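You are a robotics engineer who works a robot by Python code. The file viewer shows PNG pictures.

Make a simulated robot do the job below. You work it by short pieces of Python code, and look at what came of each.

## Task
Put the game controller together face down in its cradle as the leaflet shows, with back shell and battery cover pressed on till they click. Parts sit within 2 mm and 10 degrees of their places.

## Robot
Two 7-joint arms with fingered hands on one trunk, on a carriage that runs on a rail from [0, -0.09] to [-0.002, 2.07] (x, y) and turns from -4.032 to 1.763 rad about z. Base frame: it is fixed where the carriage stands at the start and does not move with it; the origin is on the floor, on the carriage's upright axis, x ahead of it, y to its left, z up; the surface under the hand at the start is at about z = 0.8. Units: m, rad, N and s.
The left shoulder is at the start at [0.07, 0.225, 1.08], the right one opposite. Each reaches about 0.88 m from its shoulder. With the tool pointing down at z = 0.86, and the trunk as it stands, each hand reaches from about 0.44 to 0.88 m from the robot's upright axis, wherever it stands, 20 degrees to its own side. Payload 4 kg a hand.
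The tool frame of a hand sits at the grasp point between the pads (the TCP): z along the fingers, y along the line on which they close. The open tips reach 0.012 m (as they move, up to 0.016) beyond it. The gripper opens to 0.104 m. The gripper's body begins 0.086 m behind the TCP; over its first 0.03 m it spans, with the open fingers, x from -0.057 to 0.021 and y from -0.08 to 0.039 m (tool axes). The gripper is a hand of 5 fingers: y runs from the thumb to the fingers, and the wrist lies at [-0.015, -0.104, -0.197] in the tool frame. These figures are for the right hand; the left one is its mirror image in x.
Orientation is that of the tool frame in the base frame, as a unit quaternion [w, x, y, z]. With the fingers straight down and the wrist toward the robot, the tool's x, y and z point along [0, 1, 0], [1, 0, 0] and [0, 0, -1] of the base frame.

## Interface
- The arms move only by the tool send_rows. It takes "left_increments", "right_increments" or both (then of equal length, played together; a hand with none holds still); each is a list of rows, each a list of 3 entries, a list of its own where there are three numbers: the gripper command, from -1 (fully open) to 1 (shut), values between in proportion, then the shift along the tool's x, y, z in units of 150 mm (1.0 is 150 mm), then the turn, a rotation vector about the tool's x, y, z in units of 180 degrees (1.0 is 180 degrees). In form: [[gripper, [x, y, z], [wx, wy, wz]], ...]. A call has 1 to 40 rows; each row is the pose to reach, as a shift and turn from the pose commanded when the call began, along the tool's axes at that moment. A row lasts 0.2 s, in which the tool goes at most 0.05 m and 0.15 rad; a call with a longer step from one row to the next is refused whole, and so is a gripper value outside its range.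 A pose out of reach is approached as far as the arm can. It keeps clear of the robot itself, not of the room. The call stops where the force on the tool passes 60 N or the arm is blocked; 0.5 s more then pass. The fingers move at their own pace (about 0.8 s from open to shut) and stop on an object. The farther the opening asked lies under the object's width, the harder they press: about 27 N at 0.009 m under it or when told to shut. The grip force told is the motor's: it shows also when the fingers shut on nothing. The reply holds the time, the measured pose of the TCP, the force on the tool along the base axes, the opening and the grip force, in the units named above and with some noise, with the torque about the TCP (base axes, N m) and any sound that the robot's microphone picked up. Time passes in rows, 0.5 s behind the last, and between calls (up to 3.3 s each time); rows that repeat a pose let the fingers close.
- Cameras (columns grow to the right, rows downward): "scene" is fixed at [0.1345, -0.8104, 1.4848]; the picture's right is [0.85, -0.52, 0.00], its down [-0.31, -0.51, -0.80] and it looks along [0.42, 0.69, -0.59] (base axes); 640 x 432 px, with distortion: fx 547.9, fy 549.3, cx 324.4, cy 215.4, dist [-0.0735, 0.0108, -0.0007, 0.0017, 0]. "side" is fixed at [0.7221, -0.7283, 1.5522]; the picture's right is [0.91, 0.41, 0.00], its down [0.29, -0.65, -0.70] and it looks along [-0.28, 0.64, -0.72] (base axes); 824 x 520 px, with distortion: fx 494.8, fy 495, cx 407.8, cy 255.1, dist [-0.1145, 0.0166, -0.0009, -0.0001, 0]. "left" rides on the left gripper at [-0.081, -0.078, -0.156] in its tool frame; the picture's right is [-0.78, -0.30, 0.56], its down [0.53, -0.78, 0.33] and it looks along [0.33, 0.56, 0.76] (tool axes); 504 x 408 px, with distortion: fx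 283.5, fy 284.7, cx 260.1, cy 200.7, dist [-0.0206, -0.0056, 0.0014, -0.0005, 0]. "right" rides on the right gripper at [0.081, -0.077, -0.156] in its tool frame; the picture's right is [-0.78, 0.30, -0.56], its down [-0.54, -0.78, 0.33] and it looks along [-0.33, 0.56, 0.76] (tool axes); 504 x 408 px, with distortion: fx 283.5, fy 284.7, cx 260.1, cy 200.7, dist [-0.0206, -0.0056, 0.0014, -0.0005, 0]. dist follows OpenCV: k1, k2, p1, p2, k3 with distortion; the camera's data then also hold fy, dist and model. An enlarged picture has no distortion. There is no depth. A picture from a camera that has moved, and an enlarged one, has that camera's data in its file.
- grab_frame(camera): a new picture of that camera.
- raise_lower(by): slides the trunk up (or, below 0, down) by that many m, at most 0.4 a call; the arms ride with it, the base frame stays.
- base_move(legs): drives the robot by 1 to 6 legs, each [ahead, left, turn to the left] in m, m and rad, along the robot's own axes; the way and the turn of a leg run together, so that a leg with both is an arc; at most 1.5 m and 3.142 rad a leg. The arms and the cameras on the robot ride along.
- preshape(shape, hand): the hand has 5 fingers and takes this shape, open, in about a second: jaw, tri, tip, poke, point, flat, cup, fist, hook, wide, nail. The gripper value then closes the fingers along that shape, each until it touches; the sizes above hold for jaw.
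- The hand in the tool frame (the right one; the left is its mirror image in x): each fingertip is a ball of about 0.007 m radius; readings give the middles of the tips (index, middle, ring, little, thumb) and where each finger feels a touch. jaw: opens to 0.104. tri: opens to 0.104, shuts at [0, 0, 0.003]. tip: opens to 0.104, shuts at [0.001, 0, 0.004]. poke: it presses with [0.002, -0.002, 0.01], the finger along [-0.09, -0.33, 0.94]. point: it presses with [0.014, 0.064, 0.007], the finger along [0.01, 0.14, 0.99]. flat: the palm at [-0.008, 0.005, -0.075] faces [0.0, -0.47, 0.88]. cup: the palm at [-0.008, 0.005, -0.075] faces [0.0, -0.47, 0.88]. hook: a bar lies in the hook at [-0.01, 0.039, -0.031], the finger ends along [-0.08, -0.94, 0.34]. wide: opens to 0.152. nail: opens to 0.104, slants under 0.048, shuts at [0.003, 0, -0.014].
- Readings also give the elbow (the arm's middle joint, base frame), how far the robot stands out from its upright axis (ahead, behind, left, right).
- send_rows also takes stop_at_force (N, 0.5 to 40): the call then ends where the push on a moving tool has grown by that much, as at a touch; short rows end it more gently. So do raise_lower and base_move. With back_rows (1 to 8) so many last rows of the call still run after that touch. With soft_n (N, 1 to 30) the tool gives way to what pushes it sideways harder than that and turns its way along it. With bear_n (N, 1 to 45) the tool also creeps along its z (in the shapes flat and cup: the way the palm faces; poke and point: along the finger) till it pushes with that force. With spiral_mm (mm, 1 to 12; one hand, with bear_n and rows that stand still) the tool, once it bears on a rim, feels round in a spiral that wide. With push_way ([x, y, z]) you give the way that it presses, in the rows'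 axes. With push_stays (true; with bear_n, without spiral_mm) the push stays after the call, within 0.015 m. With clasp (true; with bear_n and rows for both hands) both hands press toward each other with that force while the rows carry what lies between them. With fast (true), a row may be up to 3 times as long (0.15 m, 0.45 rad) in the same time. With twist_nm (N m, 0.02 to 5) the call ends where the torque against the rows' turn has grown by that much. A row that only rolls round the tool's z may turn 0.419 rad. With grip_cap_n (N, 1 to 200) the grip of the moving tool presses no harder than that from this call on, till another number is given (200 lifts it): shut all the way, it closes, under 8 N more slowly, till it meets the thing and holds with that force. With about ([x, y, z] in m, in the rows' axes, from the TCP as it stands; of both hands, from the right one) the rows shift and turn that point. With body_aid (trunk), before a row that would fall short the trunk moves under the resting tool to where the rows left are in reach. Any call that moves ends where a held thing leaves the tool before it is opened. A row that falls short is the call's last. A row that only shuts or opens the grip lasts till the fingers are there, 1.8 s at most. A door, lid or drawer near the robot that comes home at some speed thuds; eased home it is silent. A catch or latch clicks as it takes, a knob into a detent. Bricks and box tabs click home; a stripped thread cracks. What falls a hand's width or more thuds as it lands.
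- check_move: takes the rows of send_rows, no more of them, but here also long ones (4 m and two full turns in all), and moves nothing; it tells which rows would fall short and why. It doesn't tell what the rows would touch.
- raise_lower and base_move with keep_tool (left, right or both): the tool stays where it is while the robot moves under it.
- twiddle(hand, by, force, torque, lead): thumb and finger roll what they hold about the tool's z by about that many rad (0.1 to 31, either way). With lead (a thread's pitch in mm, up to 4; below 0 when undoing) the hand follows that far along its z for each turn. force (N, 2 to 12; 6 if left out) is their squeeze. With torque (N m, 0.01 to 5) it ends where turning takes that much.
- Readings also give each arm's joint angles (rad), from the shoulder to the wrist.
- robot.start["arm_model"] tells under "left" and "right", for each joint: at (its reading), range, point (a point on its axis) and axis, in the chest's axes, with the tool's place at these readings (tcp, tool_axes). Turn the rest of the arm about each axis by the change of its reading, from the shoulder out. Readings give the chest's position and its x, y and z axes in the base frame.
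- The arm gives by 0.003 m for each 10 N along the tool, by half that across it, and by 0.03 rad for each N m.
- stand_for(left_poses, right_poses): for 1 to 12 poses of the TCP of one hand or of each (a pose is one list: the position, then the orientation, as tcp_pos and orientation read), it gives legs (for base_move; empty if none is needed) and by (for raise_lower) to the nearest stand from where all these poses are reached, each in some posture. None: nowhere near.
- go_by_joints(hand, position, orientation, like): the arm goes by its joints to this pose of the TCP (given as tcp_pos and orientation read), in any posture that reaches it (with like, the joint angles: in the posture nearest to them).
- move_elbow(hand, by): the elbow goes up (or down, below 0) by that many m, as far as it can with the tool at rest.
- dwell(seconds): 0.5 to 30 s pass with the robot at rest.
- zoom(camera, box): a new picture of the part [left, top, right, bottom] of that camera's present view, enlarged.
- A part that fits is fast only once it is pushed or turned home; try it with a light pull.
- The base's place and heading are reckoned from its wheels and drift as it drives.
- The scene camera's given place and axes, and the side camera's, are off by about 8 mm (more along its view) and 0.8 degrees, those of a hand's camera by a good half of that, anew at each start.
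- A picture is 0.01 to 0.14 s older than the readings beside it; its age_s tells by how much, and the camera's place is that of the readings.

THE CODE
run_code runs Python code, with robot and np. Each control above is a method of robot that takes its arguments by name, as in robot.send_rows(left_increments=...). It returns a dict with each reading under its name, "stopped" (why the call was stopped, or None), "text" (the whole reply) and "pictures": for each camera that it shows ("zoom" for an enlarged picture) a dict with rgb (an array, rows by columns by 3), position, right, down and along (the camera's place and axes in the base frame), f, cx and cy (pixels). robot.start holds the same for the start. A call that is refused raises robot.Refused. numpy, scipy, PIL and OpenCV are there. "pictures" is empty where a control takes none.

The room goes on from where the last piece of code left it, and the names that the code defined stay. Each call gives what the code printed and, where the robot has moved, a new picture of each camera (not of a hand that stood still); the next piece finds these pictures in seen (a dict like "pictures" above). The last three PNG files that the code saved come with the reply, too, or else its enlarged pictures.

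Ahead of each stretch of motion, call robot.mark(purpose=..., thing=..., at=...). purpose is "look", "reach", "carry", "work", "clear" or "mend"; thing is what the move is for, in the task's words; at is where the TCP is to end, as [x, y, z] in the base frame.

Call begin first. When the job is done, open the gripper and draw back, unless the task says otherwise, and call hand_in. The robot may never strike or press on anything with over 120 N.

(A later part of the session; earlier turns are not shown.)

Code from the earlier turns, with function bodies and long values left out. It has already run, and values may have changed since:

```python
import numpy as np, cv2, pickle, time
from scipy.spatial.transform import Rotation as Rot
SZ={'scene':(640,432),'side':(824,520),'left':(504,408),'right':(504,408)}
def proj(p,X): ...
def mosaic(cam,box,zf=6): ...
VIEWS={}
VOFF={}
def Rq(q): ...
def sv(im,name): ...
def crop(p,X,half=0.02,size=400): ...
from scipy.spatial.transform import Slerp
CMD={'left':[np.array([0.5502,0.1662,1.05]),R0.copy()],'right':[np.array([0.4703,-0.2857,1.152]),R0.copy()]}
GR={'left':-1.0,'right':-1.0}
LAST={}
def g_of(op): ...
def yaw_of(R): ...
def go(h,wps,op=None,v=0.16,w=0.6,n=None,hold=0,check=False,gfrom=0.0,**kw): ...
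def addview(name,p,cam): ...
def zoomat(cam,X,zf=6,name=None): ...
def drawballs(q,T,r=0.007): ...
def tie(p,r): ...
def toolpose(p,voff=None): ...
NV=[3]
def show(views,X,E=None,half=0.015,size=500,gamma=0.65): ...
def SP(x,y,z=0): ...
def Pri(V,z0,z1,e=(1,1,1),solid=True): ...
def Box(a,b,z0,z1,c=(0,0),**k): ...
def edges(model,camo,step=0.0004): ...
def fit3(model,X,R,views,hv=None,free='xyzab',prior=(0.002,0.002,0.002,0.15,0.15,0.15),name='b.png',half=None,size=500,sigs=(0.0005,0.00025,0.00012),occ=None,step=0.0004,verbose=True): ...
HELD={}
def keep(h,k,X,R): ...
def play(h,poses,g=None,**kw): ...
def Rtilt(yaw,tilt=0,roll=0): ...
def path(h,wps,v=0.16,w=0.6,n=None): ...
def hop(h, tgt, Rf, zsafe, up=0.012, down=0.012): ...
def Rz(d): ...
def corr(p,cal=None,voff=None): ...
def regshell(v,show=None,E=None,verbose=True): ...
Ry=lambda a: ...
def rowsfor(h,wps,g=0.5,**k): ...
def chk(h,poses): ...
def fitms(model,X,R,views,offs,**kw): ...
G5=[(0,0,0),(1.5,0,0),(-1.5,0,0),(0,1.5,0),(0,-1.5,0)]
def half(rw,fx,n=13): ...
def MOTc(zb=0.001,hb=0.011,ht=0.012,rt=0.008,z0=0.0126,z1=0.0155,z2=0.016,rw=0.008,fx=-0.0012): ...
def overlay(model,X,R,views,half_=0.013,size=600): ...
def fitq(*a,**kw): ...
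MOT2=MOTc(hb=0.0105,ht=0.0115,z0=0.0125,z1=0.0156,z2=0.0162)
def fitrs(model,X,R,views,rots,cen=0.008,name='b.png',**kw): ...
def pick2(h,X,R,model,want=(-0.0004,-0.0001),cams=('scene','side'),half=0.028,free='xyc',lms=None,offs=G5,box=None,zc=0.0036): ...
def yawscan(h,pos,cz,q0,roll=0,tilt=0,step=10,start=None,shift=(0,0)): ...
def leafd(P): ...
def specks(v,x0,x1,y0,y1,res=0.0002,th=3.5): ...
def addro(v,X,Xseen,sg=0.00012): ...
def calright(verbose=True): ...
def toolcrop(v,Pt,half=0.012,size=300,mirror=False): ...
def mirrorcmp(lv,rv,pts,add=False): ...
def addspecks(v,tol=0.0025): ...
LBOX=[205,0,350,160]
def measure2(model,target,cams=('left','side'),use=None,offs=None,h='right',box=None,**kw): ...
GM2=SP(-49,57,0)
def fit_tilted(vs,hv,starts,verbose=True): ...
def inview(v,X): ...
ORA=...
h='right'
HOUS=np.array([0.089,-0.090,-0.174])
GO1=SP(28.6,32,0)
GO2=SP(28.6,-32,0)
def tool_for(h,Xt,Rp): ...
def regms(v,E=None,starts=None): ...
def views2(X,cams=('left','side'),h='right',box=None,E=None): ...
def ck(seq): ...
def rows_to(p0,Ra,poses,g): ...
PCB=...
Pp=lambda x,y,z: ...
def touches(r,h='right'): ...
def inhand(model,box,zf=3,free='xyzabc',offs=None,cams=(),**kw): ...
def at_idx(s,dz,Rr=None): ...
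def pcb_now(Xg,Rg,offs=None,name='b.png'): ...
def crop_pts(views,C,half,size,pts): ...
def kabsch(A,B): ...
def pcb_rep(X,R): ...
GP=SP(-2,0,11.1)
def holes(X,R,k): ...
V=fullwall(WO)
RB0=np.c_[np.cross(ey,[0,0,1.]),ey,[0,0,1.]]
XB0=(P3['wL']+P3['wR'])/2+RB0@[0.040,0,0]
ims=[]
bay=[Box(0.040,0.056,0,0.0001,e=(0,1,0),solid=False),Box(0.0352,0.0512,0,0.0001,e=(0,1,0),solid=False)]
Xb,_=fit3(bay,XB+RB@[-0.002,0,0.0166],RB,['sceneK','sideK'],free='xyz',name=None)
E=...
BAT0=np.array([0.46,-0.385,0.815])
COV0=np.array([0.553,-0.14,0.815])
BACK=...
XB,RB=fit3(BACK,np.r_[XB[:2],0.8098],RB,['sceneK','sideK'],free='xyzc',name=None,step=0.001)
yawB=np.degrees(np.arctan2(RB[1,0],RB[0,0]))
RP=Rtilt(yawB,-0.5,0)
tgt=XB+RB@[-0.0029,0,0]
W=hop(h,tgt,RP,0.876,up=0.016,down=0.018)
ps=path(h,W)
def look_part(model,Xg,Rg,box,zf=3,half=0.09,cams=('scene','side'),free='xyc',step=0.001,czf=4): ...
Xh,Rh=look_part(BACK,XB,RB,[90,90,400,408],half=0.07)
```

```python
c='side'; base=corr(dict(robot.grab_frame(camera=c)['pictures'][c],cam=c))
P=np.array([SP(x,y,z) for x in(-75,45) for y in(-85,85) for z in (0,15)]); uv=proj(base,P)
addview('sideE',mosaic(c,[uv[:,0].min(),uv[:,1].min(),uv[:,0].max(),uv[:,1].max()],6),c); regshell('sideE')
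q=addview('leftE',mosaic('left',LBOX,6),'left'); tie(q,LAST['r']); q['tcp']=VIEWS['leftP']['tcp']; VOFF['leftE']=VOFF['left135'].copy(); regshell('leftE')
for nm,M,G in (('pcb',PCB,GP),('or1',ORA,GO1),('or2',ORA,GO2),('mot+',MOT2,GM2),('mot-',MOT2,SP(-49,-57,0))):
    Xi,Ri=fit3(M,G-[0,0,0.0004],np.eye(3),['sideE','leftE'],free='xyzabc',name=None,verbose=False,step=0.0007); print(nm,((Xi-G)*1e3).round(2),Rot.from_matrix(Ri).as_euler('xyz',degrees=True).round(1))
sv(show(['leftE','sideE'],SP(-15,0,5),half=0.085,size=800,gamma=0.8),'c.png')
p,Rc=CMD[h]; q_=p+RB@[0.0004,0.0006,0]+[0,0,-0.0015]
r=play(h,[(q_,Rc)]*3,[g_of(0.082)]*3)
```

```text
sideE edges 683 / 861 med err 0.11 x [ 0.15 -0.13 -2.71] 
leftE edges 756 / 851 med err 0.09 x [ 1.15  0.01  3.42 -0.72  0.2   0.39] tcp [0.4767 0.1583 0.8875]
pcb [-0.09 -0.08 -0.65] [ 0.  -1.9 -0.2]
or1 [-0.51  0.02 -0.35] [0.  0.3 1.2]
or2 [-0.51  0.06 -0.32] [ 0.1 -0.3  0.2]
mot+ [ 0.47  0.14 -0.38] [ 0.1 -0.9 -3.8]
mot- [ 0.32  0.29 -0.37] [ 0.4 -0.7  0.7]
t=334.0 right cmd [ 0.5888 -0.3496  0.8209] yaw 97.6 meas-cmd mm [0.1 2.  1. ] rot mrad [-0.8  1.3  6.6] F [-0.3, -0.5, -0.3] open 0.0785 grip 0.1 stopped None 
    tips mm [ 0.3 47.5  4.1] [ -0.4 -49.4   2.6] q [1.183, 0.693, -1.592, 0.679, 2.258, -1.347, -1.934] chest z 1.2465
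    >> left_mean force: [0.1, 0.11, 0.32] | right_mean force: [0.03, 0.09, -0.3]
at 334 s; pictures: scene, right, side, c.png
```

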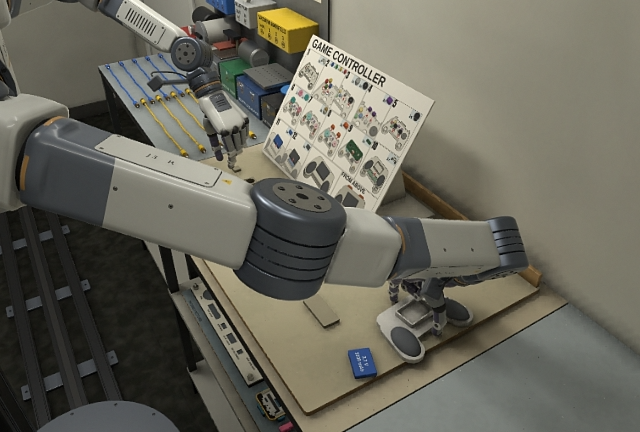

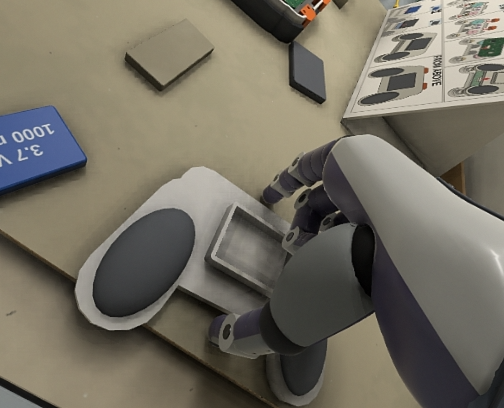

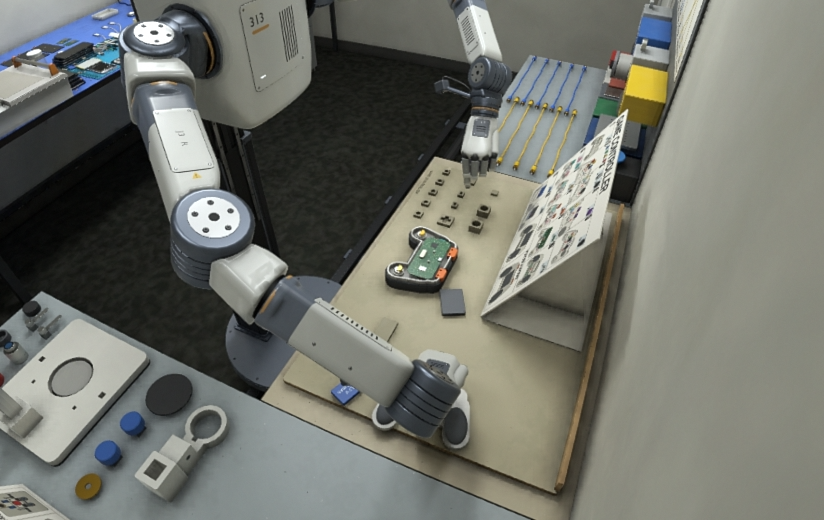

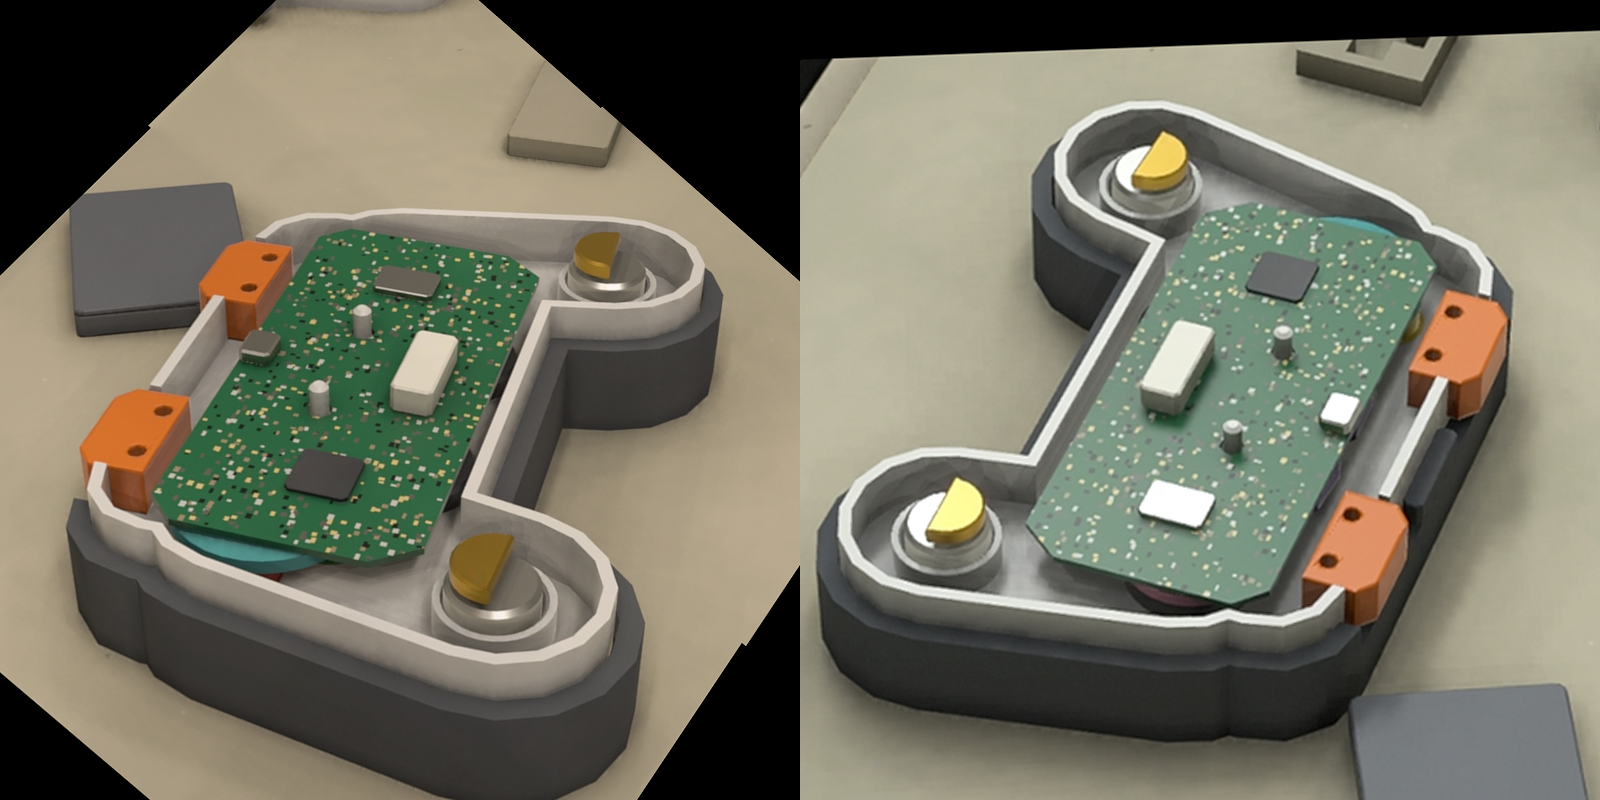

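```python
p,Rc=CMD[h]; q_=p+[0,0,-0.0006]
r=play(h,[(q_,Rc)]*4,[GR[h],GR[h],g_of(0.063),g_of(0.063)],grip_cap_n=5)
Xh,Rh=look_part(BACK,Xh,Rh,[90,90,400,408],half=0.06,cams=('scene',),czf=5)
```

```text
t=335.8 right cmd [ 0.5888 -0.3496  0.8203] yaw 97.6 meas-cmd mm [-1.1  1.2  0.3] rot mrad [-4.9  3.1  4.6] F [-0.7, -0.6, 0.5] open 0.0676 grip 5.0 stopped None 
    tips mm [-0.7 41.1  4.2] [ -0.2 -44.1   2.8] q [1.183, 0.693, -1.593, 0.677, 2.257, -1.346, -1.934] chest z 1.2465
    >> left_mean force: [0.31, -0.04, -0.21] | right_mean force: [-0.12, -0.54, 1.53] | right_touch: [[-0.0006, 0.0357, 0.0032], -, -, -, [0.0011, -0.0404, 0.005]]
[(2.21, [-0.3, -0.8, 0.0]), (2.21, [-0.4, -0.8, 0.0]), (2.21, [-0.3, -0.8, 0.0]), (1.58, [1.9, -0.6, 0.0]), (1.32, [-0.8, 1.5, 0.0])]
fit X [ 0.5888 -0.3468  0.8099] axis [0. 0. 1.] tilt 0.0 yaw 97.6 scores [(721, 2.21)]
view 139 seen-known [-0.35 -0.82  0.  ] tips in part [[39.5, 0.6, 7.0], [-45.7, 0.7, 8.0]] hand yaw - part yaw 0.3 touch [[34.1, 0.7, 8.0], [-42.0, 2.0, 5.8]]
at 337 s; pictures: scene, right, side, b.png, a.png
```

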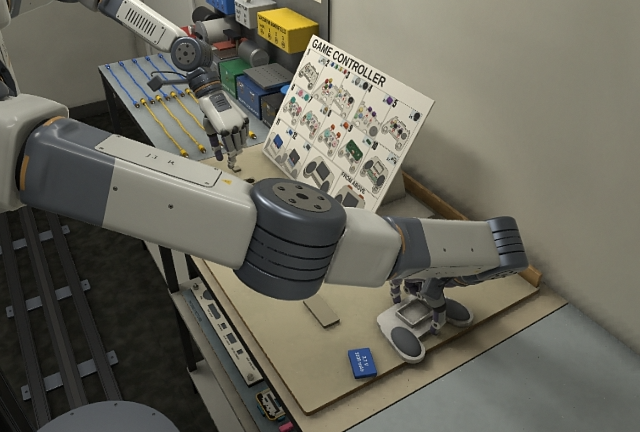

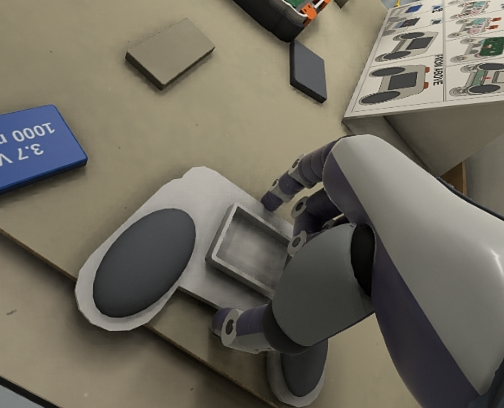

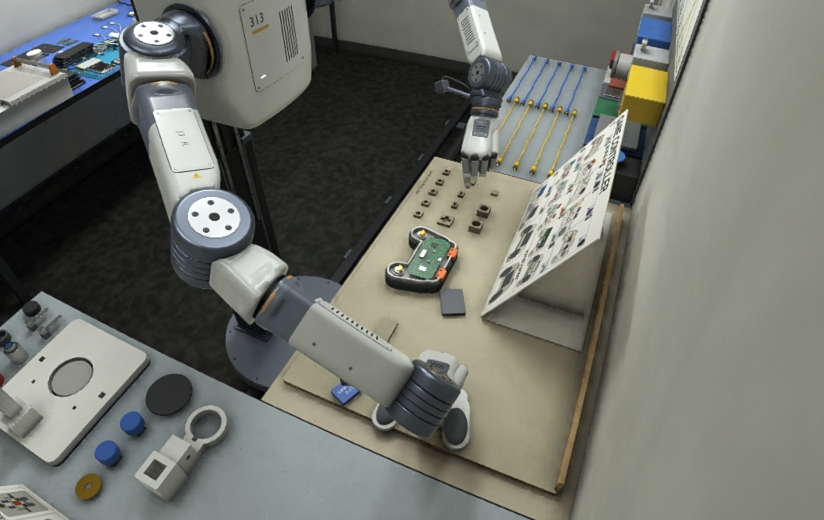

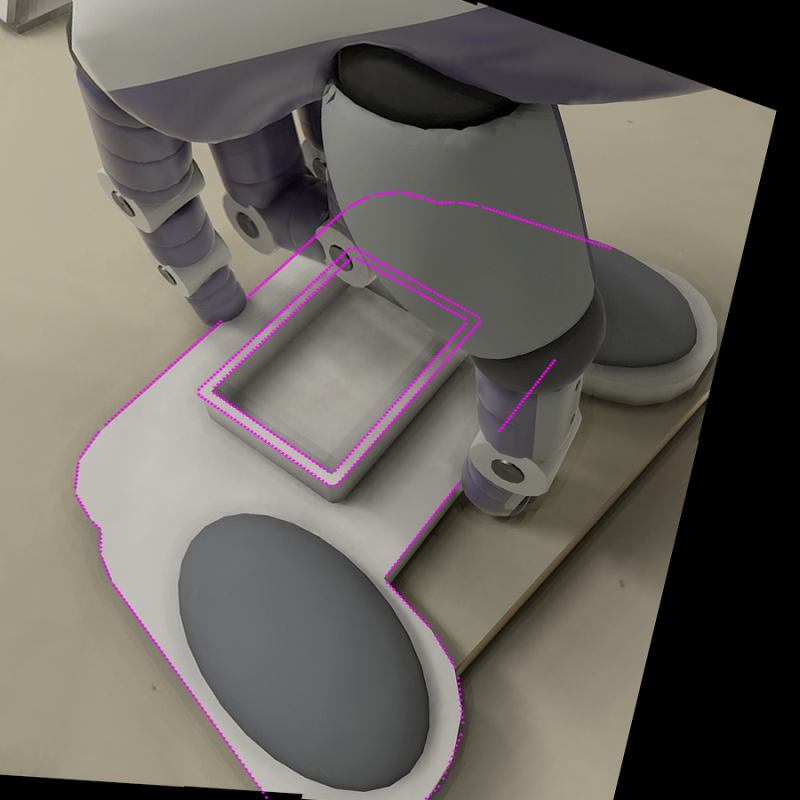

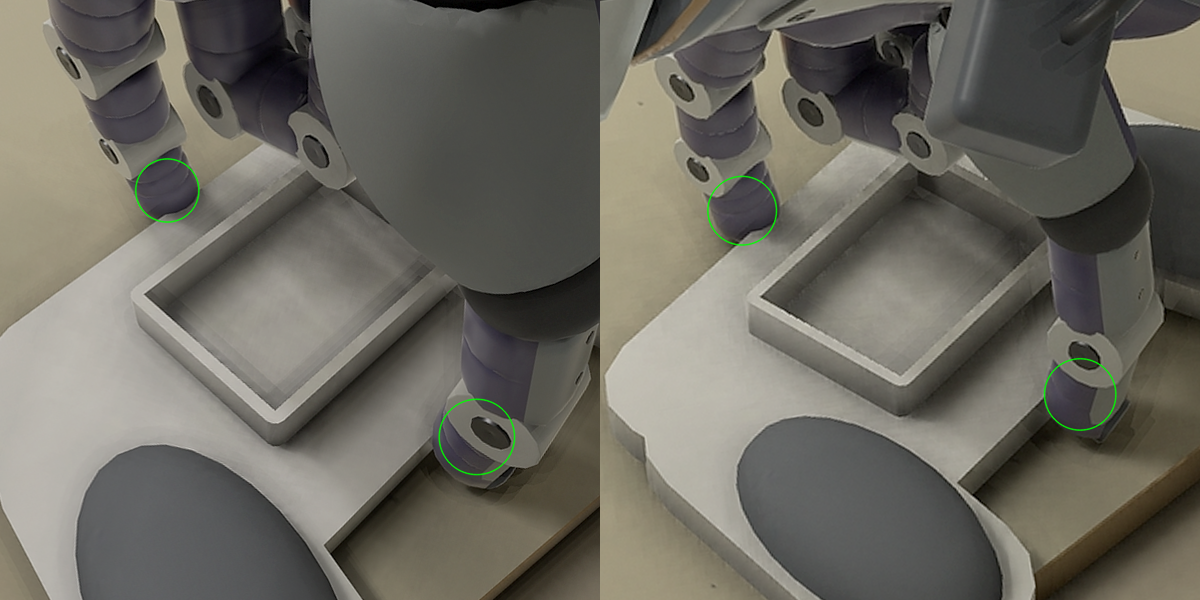

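```python
p,Rc=CMD[h]
robot.mark(purpose='carry',thing='back shell onto the front shell',at=[0.477,-0.064,0.851])
r=play(h,[(p+[0,0,z*1e-3],Rc) for z in (0.7,2.5,5,9)],GR[h])
X,R=inhand(BACK,[60,130,340,408],size=700,step=0.001,cams=('scene',),offs=[(0,0,0),(0,0,-2),(0,0,-7)])
```

```text
t=337.9 right cmd [ 0.5888 -0.3496  0.8293] yaw 97.6 meas-cmd mm [0.3 1.5 0.9] rot mrad [-0.9  3.3  4.6] F [-0.4, 0.6, 0.0] open 0.0668 grip 4.8 stopped None 
    tips mm [-0.7 41.1  4.2] [ -0.2 -44.1   2.8] q [1.196, 0.707, -1.588, 0.703, 2.251, -1.351, -1.916] chest z 1.2464
    >> right_touch: [[-0.0013, 0.036, 0.0046], -, -, -, [0.0001, -0.0369, 0.0033]]
[(1.88, [-0.1, 0.5, -1.0]), (1.83, [0.1, -0.6, -1.1]), (1.41, [-0.5, 0.4, -6.7])]
fit X [ 0.5899 -0.3458  0.8184] axis [ 0.022 -0.004  1.   ] tilt 1.3 yaw 97.6 scores [(721, 2.34), (727, 1.41)]
in tool [-1.14  2.08 12.08] change [0.01 0.5  1.04] turn deg (tool axes) [-0.08  1.2   0.02]
pose [ 0.5899 -0.3458  0.8184] [97.6 -0.4  1.2] tips in part [[ 39.    0.8   8. ]
 [-46.2   0.9   9.1]] touch [array([33.9,  0.2,  7.6]), array([-39. ,   1.2,   8.6])]
at 338 s; pictures: scene, right, side, b.png
```

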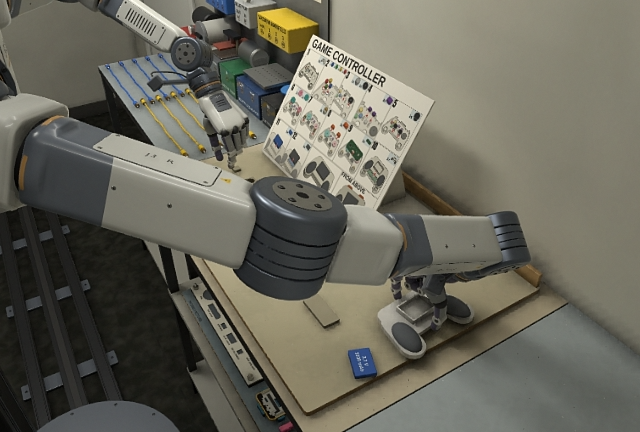

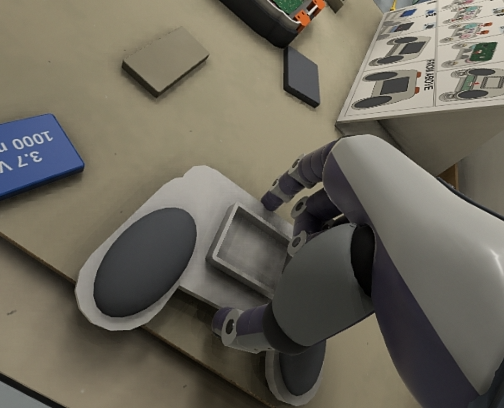

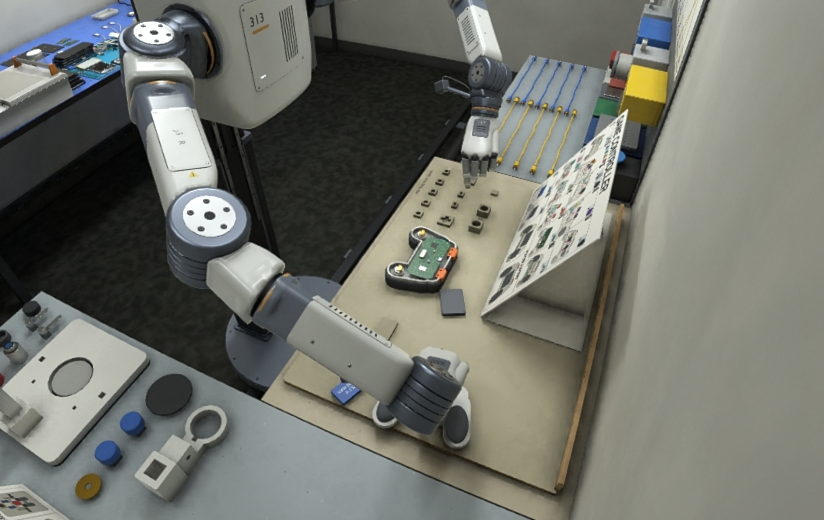

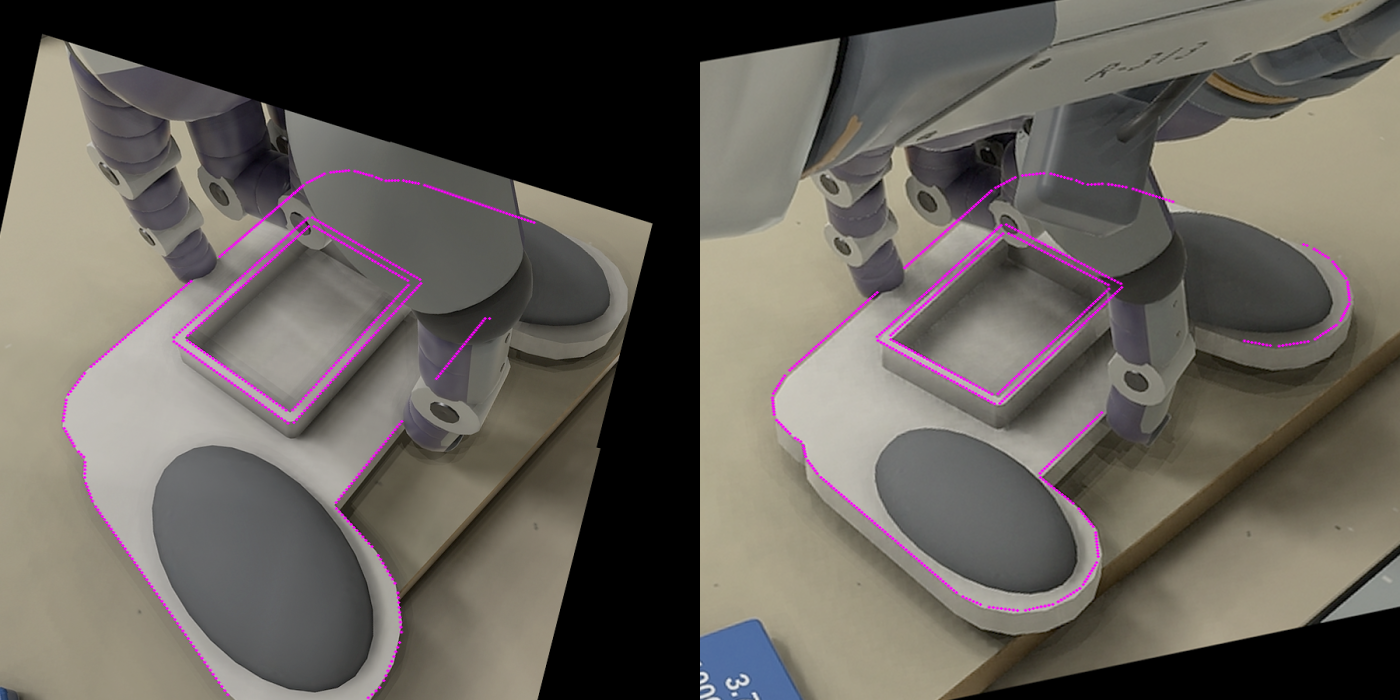

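```python
GB=SP(0,0,12)
HELD[h]=(np.array([-0.0011,0.0018,0.0115]),Rtilt(yawB+0.2,-0.5,0).T@Rz(97.6))
pt,Rn=tool_for(h,GB+[0,0,0.0075],np.eye(3))
p,Rc=CMD[h]; sl=Slerp([0,1],Rot.from_matrix([Rc,Rn]))
W=[([p[0]-0.002,p[1]+0.003,0.850],sl(0.01).as_matrix(),0.35),([0.565,-0.315,0.870],sl(0.2).as_matrix()),([0.51,-0.20,0.874],sl(0.62).as_matrix()),([0.482,-0.095,0.874],sl(0.94).as_matrix()),(pt+[0,0,0.008],Rn,0.45),(pt,Rn,0.45)]
ps=path(h,W,v=0.13,w=0.45); OUT=np.c_[V,np.full(len(V),0.008)]
print(len(ps),min(leafd(a+(HELD[h][0]+OUT@HELD[h][1].T)@b.T).min() for a,b in ps),min(leafd(a+b@HOUS)[0] for a,b in ps))
r=go(h,W,v=0.13,w=0.45,hold=1,check=True)
r=LAST['r']; k=NV[0]; NV[0]+=1; hv=h+str(k)
p_=addview(hv,mosaic(h,[60,130,400,408],3),h); tie(p_,r)
def cradle_views(k,cams=('left','side')):
    out=[]
    for c in cams:
        v=c+str(k)
        if c=='left':
            q=addview(v,mosaic('left',LBOX,6),'left'); tie(q,LAST['r']); q['tcp']=VIEWS['leftP']['tcp']; VOFF[v]=VOFF['leftE'].copy()
        else:
            base=corr(dict(robot.grab_frame(camera=c)['pictures'][c],cam=c)); uv=proj(base,np.array([SP(x,y,z) for x in(-75,45) for y in(-85,85) for z in (0,25)]))
            q=addview(v,mosaic(c,[uv[:,0].min(),uv[:,1].min(),uv[:,0].max(),uv[:,1].max()],6),c); ref=VIEWS['sideE' if c=='side' else 'scene137']; q['shift']=ref['shift'].copy(); q['srot']=ref['srot']
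        out.append(v)
    return out
vs=cradle_views(k)
sv(show([hv]+vs,SP(-15,0,15),half=0.09,size=640,gamma=0.8),'a.png')
```

```text
27 0.09395975572417352 0.3074613574103775
t=341.1 right cmd [ 0.5285 -0.247   0.8736] yaw 47.0 meas-cmd mm [ 0.1  0.  -0.2] rot mrad [ -6.3   1.2 103.8] F [0.0, -0.6, -0.4] open 0.0624 grip 0.1 stopped stopped in row 14 (right hand): the held thing left the tool; the commanded pose is now the measured one 
    tips mm [ 0.2 39.3  3.7] [ -0.3 -38.5   3.6] q [1.426, 1.059, -1.923, 1.733, 1.665, -0.487, -0.389] chest z 1.2472
    >> stopped in row 14 (right hand): the held thing left the tool; the commanded pose is now the measured one
at 341 s; pictures: scene, right, side, a.png
```

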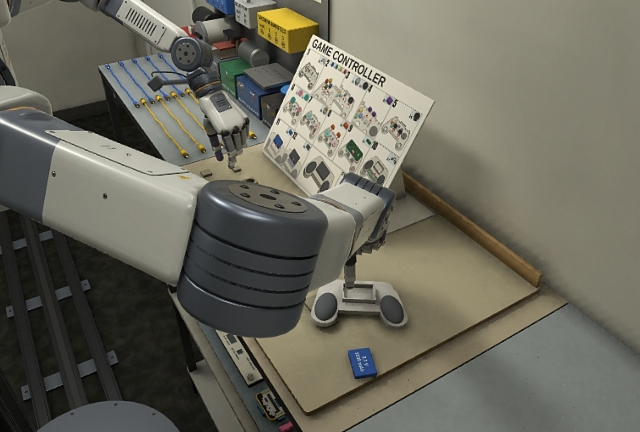

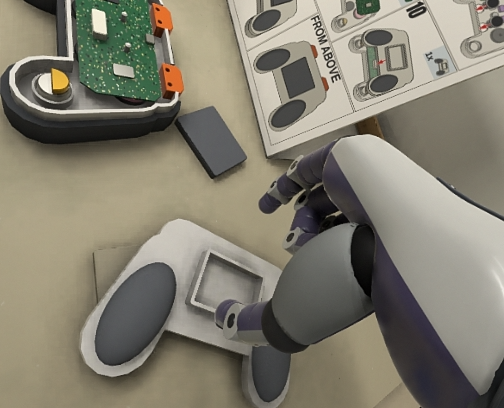

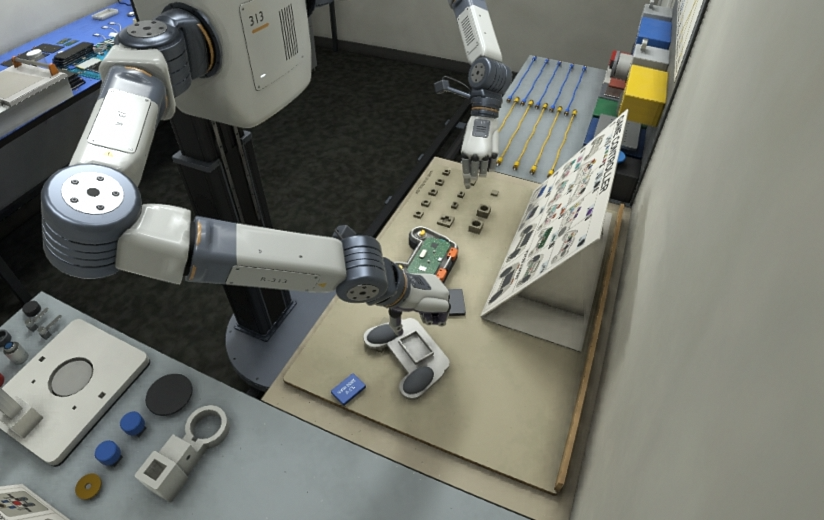

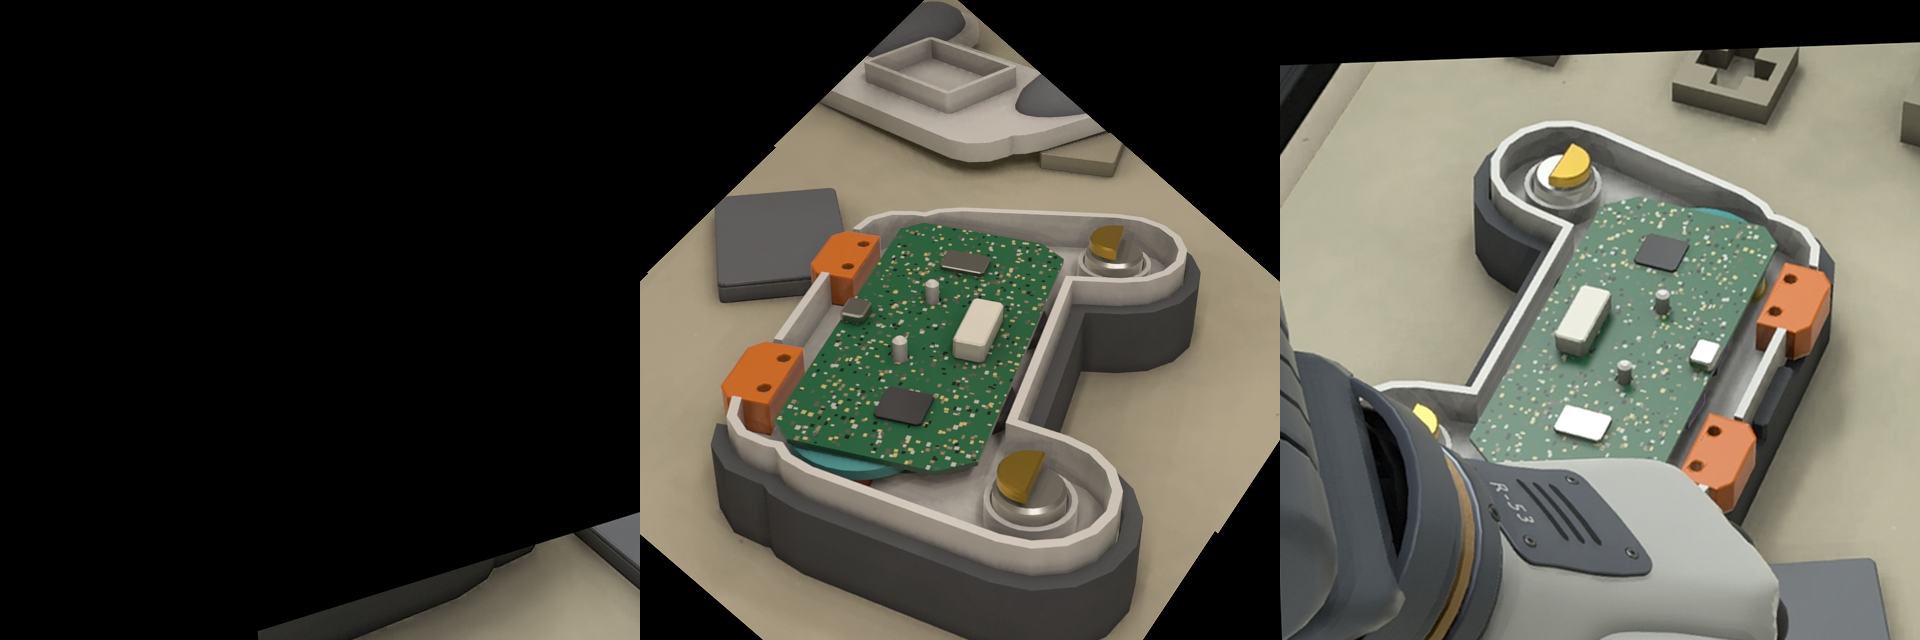

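```python
r=LAST['r']; CMD[h]=[np.array(r['right_tcp_pos']),Rq(r['right_orientation'])]; print(yaw_of(CMD[h][1]))
C=np.array([0.515,-0.275,0.82])
for c in ('scene','side'):
    base=corr(dict(robot.grab_frame(camera=c)['pictures'][c],cam=c))
    uv=proj(base,np.array([C+[dx,dy,dz] for dx in(-0.1,0.1) for dy in(-0.1,0.09) for dz in (-0.01,0.01)]))
    addview(c+'L',mosaic(c,[max(0,uv[:,0].min()),max(0,uv[:,1].min()),min(SZ[c][0],uv[:,0].max()),min(SZ[c][1],uv[:,1].max())],6),c)
p_=addview('rightL',mosaic(h,[60,200,320,408],4),h); tie(p_,r)
sv(show(['sceneL','sideL','rightL'],C,half=0.1,size=640,gamma=0.9),'a.png')
```

```text
52.912947852778586
at 341 s; pictures: a.png
```

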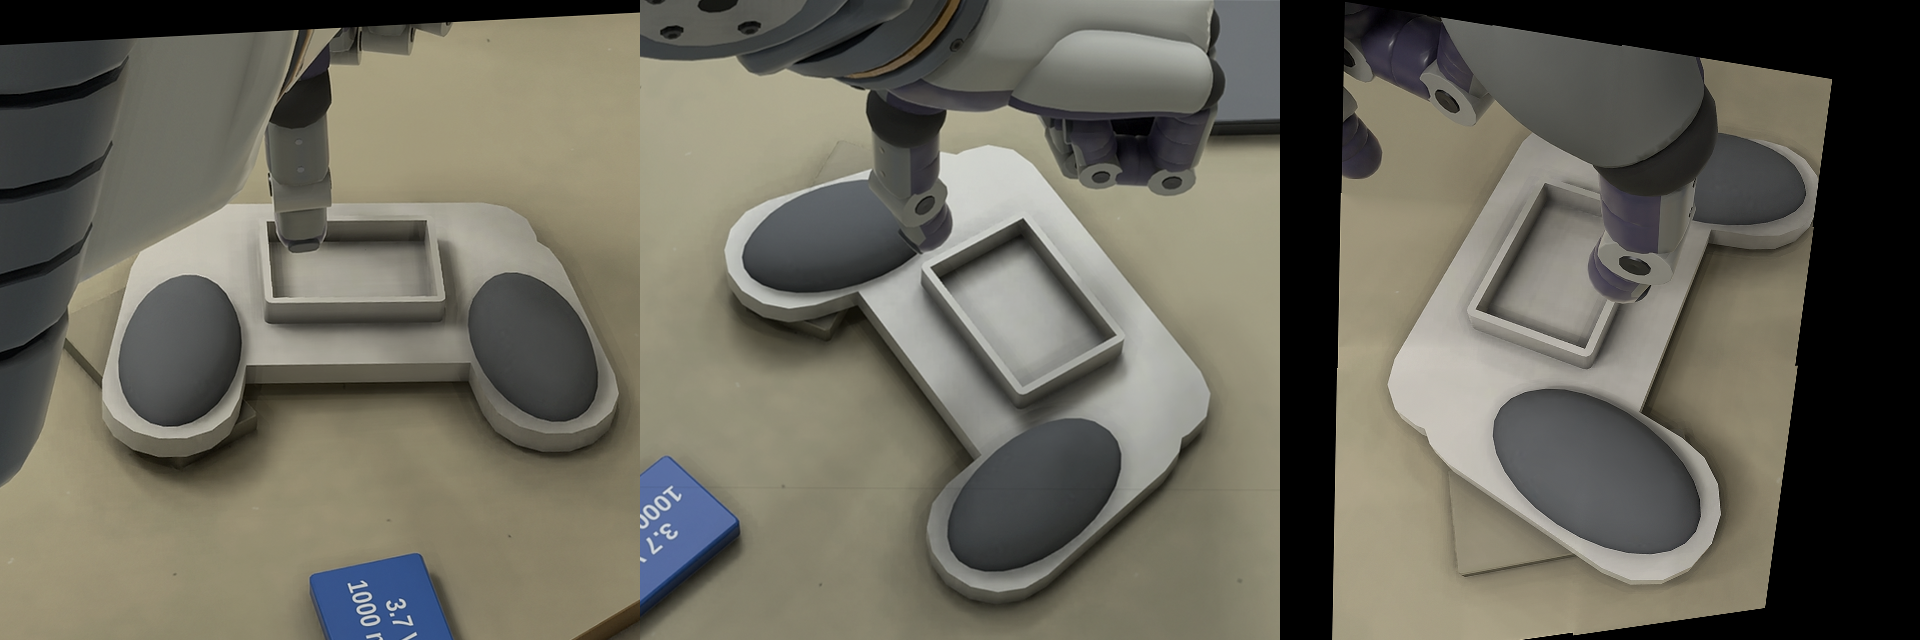

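```python
pts=dict(bFR=[(432,219),(482,341)],bNR=[(440,298),(381,391)],bNL=[(269,299),(287,266)],bFL=[(264,220),(384,223)],wL=[(246,365),(219,292)])
BM=dict(bFR=(16.6,-26.6,17.2),bNR=(-20.6,-26.6,17.2),bNL=(-20.6,26.6,17.2),bFL=(16.6,26.6,17.2),wL=(-40,34.8,8.4))
P3=crop_pts(['sceneL','sideL'],C,0.1,640,pts)
X,R=kabsch(np.array([BM[n] for n in P3])*1e-3,np.array(list(P3.values())))
XB,RB=fit3(BACK,X,R,['sceneL','sideL'],hv='rightL',free='xyzabc',size=800,step=0.001,sigs=(0.001,0.0005,0.00025,0.00012))
print(Rot.from_matrix(RB).as_euler('ZYX',degrees=True).round(2))
for nm,q in (('near',(-40,0)),('far',(34.2,0)),('R grip',(-60,-75)),('R sh',(20,-61)),('L grip',(-60,75)),('L sh',(20,61))):
    P=XB+RB@np.array([*q,0])*1e-3; print(nm,P.round(4),'bottom height %.1f'%((P[2]-0.8096)*1e3))
print('thumb spot',XB+RB@[-0.053,0,0],'index spot',XB+RB@[0.047,0,0])
```

```text
fit X [ 0.5326 -0.2652  0.8135] axis [ 0.061 -0.01   0.998] tilt 3.5 yaw 58.3 scores [(762, 2.67), (802, 3.21)]
[58.32  1.33  3.27]
near [ 0.5116 -0.2993  0.8145] bottom height 4.9
far [ 0.5505 -0.2361  0.8128] bottom height 3.2
R grip [ 0.5647 -0.3557  0.8107] bottom height 1.1
R sh [ 0.5948 -0.2803  0.8096] bottom height 0.0
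L grip [ 0.4374 -0.2769  0.8192] bottom height 9.6
L sh [ 0.4913 -0.2162  0.8166] bottom height 7.0
thumb spot [ 0.5047 -0.3103  0.8148] index spot [ 0.5572 -0.2252  0.8125]
at 341 s; pictures: b.png
```

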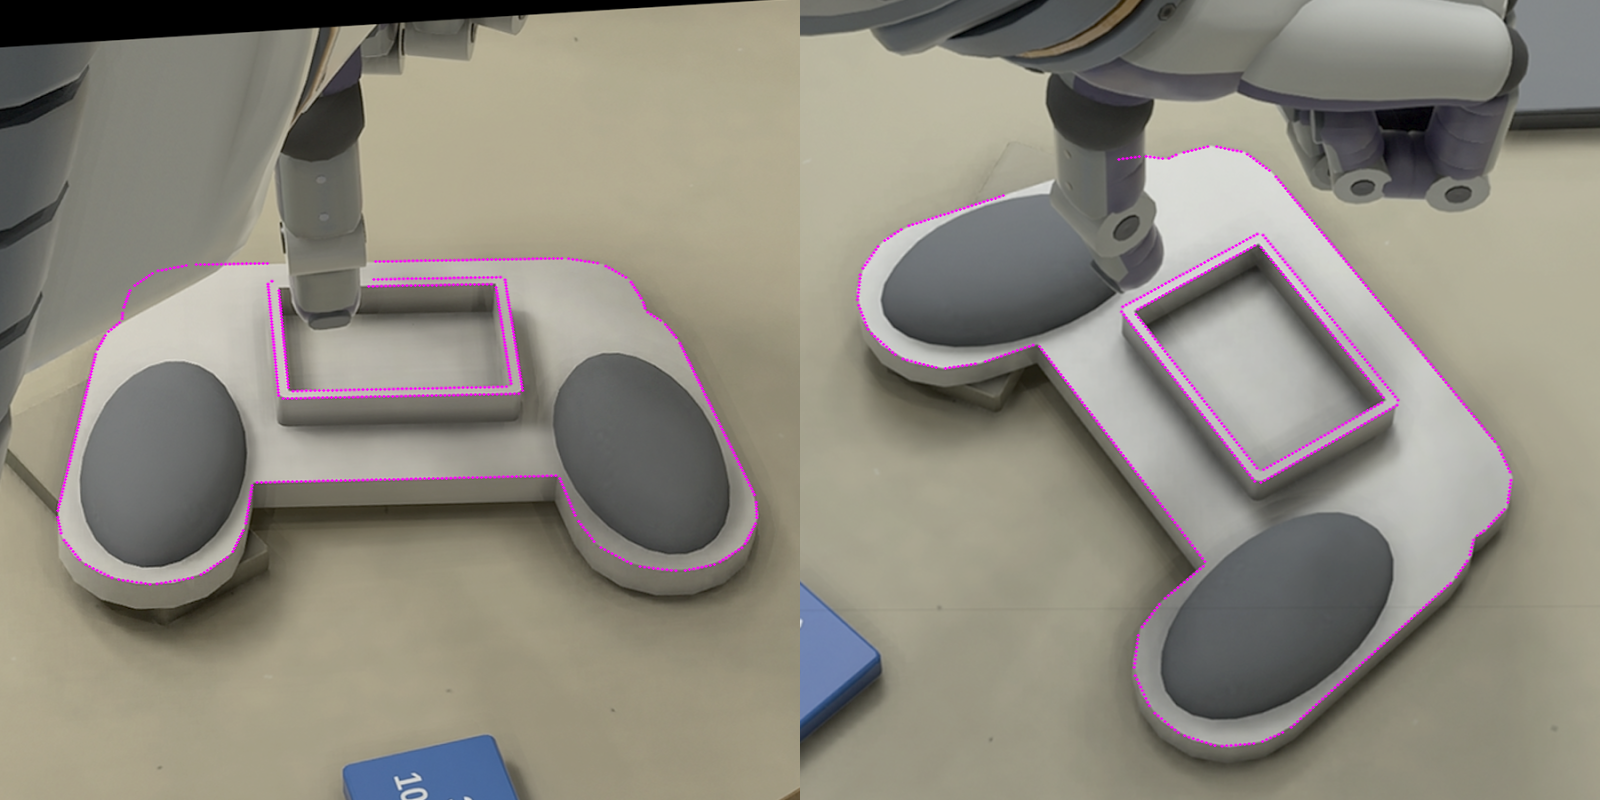

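```python
RP=RB@Rtilt(0,-0.9,0)
tgt=XB+RB@[-0.0029,0,0.0056]-RP@[0,-0.0005,0.0035]
robot.mark(purpose='mend',thing='back shell, picked up again after it slipped',at=[float(v) for v in tgt])
p,Rc=CMD[h]
r=go(h,[(tgt+[0,0.002,0.030],RP,0.55),(tgt+[0,0,0.014],RP,0.3),(tgt,RP,0.5)],op=0.087,gfrom=-0.9,hold=2,check=True)
Xh,Rh=look_part(BACK,XB,RB,[90,90,400,408],half=0.07,czf=5)
```

```text
t=343.2 right cmd [ 0.5318 -0.2674  0.8227] yaw 58.3 meas-cmd mm [-0.   0.8  0.3] rot mrad [0.5 3.  2.9] F [-0.1, -0.1, -0.9] open 0.0865 grip 0.0 stopped None 
    tips mm [ 0.2 50.8  3.8] [  0.1 -51.2   3. ] q [1.23, 1.004, -1.785, 1.506, 1.995, -0.572, -0.859] chest z 1.2492
    >> left_mean force: [0.31, -0.29, 0.29] | right_mean force: [-0.29, -0.19, 0.11]
[(2.52, [-0.2, 1.0, 0.0]), (2.52, [-0.1, 1.0, 0.0]), (1.81, [1.9, -0.3, 0.0]), (1.57, [-1.3, -0.9, 0.0]), (1.38, [0.7, -2.3, 0.0])]
fit X [ 0.5324 -0.2642  0.8135] axis [ 0.061 -0.01   0.998] tilt 3.5 yaw 58.3 scores [(773, 2.53)]
view 142 seen-known [-0.15  1.03  0.  ] tips in part [[48.4, 0.0, 6.6], [-53.6, -0.5, 5.7]] hand yaw - part yaw 0.2 touch []
at 343 s; pictures: scene, right, side, b.png, a.png
```

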